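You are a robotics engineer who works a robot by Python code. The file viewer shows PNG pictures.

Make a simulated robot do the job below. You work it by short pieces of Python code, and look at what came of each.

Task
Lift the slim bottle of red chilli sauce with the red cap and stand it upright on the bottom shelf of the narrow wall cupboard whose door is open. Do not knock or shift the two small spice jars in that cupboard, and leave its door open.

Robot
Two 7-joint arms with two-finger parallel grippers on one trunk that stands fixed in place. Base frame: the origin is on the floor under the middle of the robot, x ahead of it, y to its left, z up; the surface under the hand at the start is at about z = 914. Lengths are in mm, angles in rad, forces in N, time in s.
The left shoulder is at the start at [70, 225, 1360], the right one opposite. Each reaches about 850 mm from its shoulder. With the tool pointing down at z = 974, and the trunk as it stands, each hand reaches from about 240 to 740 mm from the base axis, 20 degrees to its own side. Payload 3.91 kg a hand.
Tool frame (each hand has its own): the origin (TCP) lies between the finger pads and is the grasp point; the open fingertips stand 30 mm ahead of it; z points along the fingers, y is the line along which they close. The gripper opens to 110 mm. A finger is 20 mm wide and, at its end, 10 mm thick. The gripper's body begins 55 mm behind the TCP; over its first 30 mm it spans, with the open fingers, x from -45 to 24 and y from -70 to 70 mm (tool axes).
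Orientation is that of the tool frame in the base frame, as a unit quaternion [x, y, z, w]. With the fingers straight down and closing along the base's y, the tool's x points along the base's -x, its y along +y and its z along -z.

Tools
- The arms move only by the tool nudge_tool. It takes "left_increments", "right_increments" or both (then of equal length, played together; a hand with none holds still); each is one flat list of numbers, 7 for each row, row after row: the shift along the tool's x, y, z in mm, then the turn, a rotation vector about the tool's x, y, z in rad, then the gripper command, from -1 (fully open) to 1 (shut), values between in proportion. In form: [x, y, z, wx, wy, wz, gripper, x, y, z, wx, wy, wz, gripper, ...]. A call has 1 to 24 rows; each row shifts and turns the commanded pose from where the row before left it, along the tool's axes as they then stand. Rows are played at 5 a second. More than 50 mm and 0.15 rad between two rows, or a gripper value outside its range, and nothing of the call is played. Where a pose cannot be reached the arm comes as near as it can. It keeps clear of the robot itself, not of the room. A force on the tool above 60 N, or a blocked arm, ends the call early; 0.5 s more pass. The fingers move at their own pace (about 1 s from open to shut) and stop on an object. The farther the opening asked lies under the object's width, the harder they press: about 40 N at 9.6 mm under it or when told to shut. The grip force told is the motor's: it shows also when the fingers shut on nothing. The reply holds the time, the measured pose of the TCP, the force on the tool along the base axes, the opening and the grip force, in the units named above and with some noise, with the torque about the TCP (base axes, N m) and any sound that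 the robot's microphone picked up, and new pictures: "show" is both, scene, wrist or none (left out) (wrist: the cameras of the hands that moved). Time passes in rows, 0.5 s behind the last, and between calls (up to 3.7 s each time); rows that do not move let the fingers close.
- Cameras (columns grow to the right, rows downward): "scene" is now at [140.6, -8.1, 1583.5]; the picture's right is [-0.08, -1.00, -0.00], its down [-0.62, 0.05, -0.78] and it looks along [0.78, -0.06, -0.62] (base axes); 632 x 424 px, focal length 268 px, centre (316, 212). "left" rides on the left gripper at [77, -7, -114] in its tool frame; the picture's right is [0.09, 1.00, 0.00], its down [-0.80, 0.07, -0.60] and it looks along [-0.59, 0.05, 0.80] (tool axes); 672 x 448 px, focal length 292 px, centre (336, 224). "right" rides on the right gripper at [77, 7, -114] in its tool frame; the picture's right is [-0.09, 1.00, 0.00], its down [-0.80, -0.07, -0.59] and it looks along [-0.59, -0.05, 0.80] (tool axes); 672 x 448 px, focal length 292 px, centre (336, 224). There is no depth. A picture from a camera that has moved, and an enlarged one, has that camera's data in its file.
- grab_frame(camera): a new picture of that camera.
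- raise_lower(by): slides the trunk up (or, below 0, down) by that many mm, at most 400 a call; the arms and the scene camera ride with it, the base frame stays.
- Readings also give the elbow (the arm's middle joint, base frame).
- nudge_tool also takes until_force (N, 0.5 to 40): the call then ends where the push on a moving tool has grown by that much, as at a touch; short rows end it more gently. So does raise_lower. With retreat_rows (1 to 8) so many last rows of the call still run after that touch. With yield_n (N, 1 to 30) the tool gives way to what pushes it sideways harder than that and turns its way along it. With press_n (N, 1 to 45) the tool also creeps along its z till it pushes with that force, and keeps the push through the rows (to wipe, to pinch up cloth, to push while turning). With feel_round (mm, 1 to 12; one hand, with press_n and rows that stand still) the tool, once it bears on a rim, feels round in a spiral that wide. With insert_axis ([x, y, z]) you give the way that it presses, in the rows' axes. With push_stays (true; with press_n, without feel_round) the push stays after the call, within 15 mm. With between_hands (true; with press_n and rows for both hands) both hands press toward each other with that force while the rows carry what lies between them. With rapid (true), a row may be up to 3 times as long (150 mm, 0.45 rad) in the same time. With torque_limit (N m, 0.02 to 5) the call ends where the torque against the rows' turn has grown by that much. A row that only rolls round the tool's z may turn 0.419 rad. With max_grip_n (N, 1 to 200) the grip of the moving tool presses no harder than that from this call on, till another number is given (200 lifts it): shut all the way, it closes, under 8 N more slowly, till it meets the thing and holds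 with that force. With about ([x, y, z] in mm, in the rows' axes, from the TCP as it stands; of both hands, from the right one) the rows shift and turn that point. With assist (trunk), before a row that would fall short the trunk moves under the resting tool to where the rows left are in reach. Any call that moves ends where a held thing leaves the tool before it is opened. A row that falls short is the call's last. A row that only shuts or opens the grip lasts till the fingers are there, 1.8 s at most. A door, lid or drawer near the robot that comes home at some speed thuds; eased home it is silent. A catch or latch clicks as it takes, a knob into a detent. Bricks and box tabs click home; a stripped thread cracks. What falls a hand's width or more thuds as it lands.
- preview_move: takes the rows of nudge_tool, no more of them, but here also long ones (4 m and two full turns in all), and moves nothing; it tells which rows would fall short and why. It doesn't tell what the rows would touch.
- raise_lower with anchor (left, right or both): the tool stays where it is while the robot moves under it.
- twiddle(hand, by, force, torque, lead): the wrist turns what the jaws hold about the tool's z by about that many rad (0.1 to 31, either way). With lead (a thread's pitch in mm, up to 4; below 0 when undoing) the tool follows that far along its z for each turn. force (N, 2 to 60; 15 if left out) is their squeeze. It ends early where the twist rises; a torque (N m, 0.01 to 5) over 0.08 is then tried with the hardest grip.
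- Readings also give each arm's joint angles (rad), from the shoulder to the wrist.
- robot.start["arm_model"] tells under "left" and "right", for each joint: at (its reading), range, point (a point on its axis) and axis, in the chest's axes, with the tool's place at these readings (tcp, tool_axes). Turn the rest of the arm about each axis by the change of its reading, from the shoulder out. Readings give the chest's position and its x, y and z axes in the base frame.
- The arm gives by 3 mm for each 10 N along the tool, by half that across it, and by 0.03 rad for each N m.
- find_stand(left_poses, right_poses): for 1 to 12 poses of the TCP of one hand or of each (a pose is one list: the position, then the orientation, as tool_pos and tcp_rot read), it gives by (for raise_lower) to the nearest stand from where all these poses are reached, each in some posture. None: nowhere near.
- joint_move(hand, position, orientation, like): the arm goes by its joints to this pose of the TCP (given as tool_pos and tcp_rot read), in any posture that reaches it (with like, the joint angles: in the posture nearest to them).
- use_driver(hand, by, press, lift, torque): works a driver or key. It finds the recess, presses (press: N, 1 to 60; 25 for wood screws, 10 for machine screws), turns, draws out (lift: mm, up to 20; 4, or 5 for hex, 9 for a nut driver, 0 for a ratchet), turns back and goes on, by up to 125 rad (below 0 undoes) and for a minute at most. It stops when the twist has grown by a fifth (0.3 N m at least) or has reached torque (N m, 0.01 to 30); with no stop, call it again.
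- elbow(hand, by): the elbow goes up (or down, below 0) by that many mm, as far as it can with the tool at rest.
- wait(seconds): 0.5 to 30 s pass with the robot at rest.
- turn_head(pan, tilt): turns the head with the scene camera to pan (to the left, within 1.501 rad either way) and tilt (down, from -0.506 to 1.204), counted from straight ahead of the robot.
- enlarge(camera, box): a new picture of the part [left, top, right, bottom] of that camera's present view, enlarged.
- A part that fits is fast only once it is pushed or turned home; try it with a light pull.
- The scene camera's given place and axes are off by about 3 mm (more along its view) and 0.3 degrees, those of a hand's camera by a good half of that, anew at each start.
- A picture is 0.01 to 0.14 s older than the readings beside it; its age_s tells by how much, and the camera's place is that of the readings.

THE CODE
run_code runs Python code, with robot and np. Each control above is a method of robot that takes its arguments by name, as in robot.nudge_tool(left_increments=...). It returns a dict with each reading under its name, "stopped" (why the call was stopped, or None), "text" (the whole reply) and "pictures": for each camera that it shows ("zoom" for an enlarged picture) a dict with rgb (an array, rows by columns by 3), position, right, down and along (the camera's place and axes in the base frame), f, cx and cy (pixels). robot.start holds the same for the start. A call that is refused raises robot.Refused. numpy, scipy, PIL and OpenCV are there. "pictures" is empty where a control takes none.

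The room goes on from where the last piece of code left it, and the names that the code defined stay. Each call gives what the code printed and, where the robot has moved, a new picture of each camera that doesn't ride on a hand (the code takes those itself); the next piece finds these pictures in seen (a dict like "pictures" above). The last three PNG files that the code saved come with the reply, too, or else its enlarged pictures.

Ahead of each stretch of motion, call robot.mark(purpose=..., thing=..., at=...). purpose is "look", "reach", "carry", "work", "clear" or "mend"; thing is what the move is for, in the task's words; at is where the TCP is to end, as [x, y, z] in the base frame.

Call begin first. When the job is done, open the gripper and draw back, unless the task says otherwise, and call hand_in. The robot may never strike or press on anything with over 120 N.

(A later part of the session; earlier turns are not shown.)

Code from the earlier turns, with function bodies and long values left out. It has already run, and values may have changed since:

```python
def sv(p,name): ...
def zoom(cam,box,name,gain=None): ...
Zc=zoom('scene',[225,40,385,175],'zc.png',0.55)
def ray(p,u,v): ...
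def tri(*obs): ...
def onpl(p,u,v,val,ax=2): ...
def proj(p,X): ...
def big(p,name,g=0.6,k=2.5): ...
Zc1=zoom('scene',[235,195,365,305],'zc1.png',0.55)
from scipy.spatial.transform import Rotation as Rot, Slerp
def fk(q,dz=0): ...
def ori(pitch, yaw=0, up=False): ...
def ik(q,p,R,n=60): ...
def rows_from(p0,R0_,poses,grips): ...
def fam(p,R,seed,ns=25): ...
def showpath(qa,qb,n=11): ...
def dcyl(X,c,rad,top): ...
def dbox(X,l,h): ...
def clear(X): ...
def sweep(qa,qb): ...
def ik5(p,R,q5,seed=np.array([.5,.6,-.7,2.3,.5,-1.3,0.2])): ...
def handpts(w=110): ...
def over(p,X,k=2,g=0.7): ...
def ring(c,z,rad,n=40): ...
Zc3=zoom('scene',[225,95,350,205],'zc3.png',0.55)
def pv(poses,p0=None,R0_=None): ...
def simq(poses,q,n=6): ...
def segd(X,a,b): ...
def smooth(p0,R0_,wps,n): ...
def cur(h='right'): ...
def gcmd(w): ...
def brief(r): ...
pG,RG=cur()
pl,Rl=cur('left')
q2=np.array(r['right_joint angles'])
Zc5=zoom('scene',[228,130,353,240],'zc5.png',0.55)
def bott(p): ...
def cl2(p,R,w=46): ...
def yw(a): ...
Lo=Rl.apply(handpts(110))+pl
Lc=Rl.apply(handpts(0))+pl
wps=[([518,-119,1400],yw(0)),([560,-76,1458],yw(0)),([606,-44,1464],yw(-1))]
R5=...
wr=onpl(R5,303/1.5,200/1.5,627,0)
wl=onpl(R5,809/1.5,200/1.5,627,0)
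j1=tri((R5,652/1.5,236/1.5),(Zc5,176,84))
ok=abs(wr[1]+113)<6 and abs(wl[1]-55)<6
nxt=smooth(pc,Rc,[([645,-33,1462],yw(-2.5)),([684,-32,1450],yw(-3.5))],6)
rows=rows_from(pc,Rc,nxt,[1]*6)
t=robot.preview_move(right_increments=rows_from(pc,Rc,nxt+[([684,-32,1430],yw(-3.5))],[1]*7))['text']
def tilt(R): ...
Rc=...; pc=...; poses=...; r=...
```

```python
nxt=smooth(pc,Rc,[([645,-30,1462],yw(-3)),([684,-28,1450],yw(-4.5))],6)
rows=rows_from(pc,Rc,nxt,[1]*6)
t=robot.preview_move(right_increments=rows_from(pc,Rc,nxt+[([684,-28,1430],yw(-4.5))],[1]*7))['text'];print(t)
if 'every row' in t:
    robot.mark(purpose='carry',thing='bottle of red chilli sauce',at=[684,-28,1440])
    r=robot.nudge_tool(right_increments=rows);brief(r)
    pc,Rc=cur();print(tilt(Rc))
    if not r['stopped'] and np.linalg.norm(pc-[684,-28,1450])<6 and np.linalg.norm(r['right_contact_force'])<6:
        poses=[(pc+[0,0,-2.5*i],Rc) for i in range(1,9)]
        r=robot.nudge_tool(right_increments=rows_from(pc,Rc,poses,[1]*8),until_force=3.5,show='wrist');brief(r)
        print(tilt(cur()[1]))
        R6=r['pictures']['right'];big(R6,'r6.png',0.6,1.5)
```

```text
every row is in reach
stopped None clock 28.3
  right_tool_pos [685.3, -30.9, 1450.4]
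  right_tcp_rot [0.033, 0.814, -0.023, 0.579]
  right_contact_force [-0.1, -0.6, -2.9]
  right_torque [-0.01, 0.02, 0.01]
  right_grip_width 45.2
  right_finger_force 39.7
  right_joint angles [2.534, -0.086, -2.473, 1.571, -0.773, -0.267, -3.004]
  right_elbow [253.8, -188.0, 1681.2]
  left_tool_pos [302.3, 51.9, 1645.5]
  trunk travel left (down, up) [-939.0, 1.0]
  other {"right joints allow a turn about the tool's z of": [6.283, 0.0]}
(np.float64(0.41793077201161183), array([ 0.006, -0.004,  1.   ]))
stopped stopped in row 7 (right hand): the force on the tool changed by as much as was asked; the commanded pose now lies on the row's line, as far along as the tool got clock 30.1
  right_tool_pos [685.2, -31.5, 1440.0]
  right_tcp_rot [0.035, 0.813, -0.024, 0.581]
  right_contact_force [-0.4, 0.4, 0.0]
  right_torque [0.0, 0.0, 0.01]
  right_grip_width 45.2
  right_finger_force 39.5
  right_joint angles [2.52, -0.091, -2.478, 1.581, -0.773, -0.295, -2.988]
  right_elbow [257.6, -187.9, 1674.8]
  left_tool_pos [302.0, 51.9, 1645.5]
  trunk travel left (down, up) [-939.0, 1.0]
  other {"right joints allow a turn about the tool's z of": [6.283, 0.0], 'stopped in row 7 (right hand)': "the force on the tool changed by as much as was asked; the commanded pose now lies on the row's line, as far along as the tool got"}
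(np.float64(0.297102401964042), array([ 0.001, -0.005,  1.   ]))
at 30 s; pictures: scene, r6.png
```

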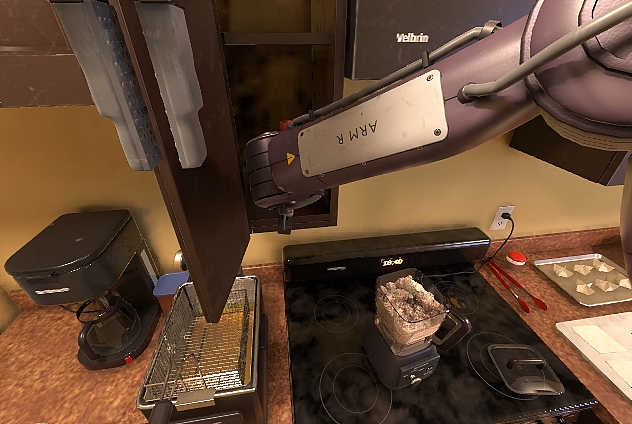

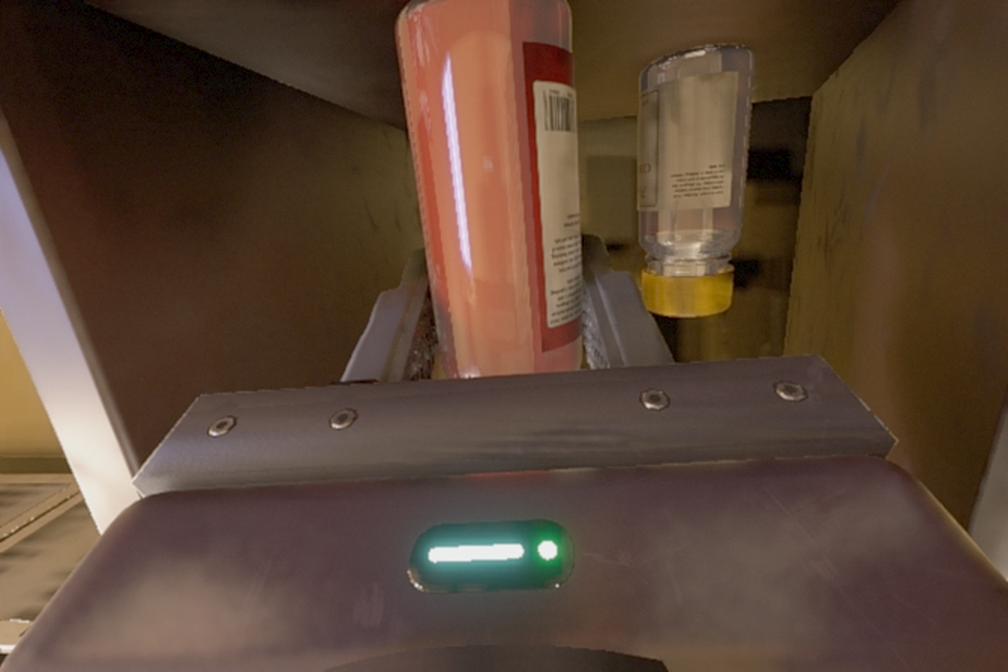

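```python
pc,Rc=cur()
back=smooth(pc,Rc,[([650,-29,1442],yw(-4.5)),([618,-30,1443],yw(-3.5)),([565,-72,1432],yw(-1)),([520,-135,1390],yw(0))],13)
poses=[(pc,Rc)]*2+back
g=[gcmd(80)]*11+[-1]*4
rows=rows_from(pc,Rc,poses,g)
q3=np.array(r['right_joint angles'])
print([round(segd(Rl.apply(handpts(15))+pl,*fk(q)[2][3:5])) for q,e in simq(back,q3,2)])
print([round(dcyl(R.apply(handpts(80))+p,[685,-31.5],23.5,1470)) for p,R in back])
lrows=[0,0,0,0,0,0,gcmd(15)]*12+[0,0,0,0,0,0,-1]*3
t=robot.preview_move(right_increments=rows,left_increments=lrows)['text'];print(t)
if 'every row' in t:
    robot.mark(purpose='clear',thing='bottle of red chilli sauce',at=[520,-135,1390])
    rows[:6]=[0]*6;rows[7:13]=[0]*6
    r=robot.nudge_tool(right_increments=rows,left_increments=lrows,show='wrist');brief(r)
    big(r['pictures']['right'],'r7.png',0.6,1.5)
    Zc7=zoom('scene',[228,130,353,240],'zc7.png',0.55)
    Zc8=zoom('scene',[200,90,380,250],'zc8.png',0.55)
```

```text
[122, 116, 109, 101, 95, 98, 110, 124, 140, 156, 170, 182, 189]
[20, 17, 16, 21, 33, 43, 56, 71, 84, 97, 108, 116, 120]
every row is in reach
stopped None clock 35.0
  right_tool_pos [519.0, -134.0, 1390.4]
  right_tcp_rot [-0.003, 0.814, -0.004, 0.581]
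  right_contact_force [-0.3, 0.6, 0.1]
  right_torque [0.0, -0.04, 0.03]
  right_grip_width 109.6
  right_finger_force 0.0
  right_joint angles [2.59, 0.504, -2.295, 2.368, -1.063, -0.714, -2.974]
  right_elbow [222.1, -355.9, 1664.5]
  left_tool_pos [300.7, 51.7, 1645.2]
  trunk travel left (down, up) [-939.0, 1.0]
  other {"left joints allow a turn about the tool's z of": [0.873, -3.84], "right joints allow a turn about the tool's z of": [6.109, -0.175]}
zc7.png (424, 632, 3) {'position': array([ 143.6,  -14. , 1677.3]), 'right': array([-1.496e-01, -9.887e-01,  1.000e-04]), 'down': array([-0.5267,  0.0796, -0.8463]), 'along': array([ 0.8368, -0.1267, -0.5327]), 'f': 1032.5, 'cx': 414.3, 'cy': 316.1, 'age_s': 0.034}
zc8.png (424, 632, 3) {'position': array([ 143.6,  -14. , 1677.3]), 'right': array([-1.496e-01, -9.887e-01,  1.000e-04]), 'down': array([-0.5267,  0.0796, -0.8463]), 'along': array([ 0.8368, -0.1267, -0.5327]), 'f': 709.8, 'cx': 384.9, 'cy': 323.3, 'age_s': 0.034}
at 35 s; pictures: scene, r7.png, zc7.png, zc8.png
```

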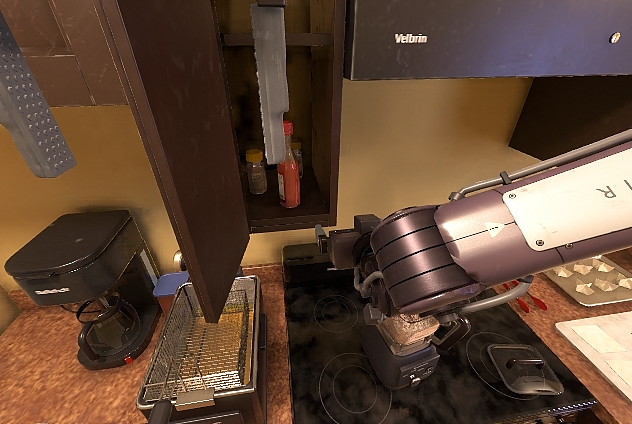

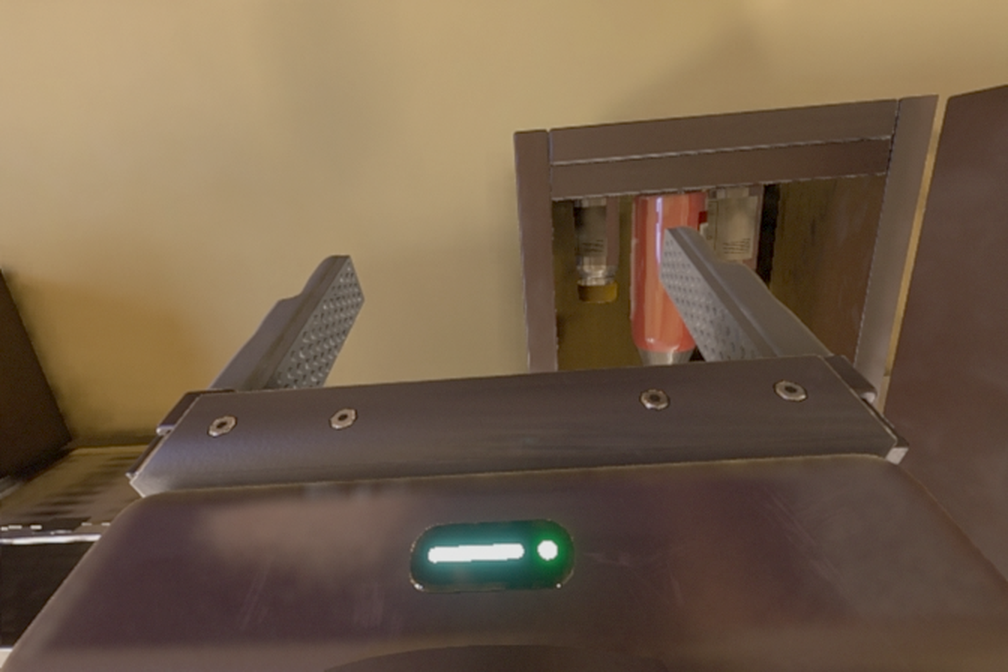

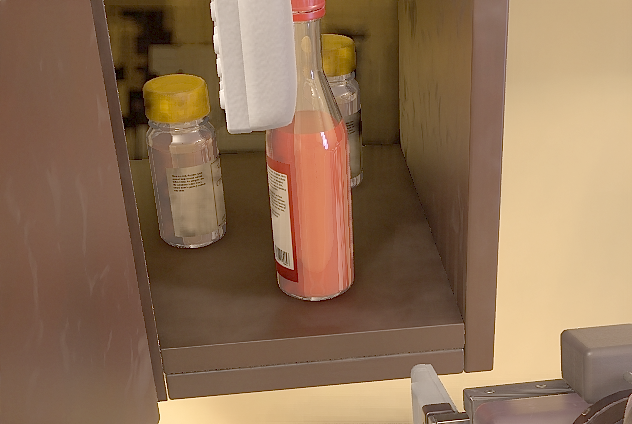

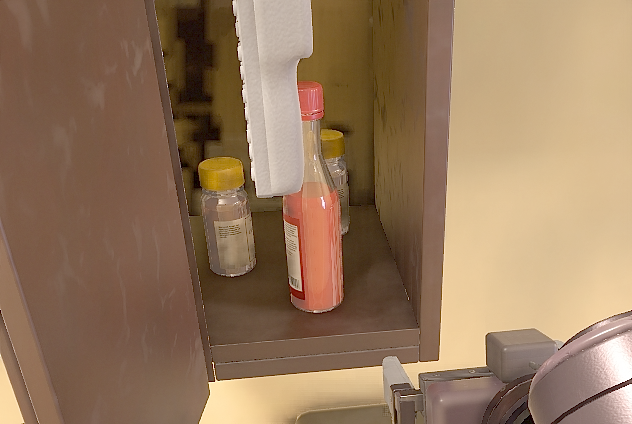

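Request:
hand_in()

```text
Handed in.
```

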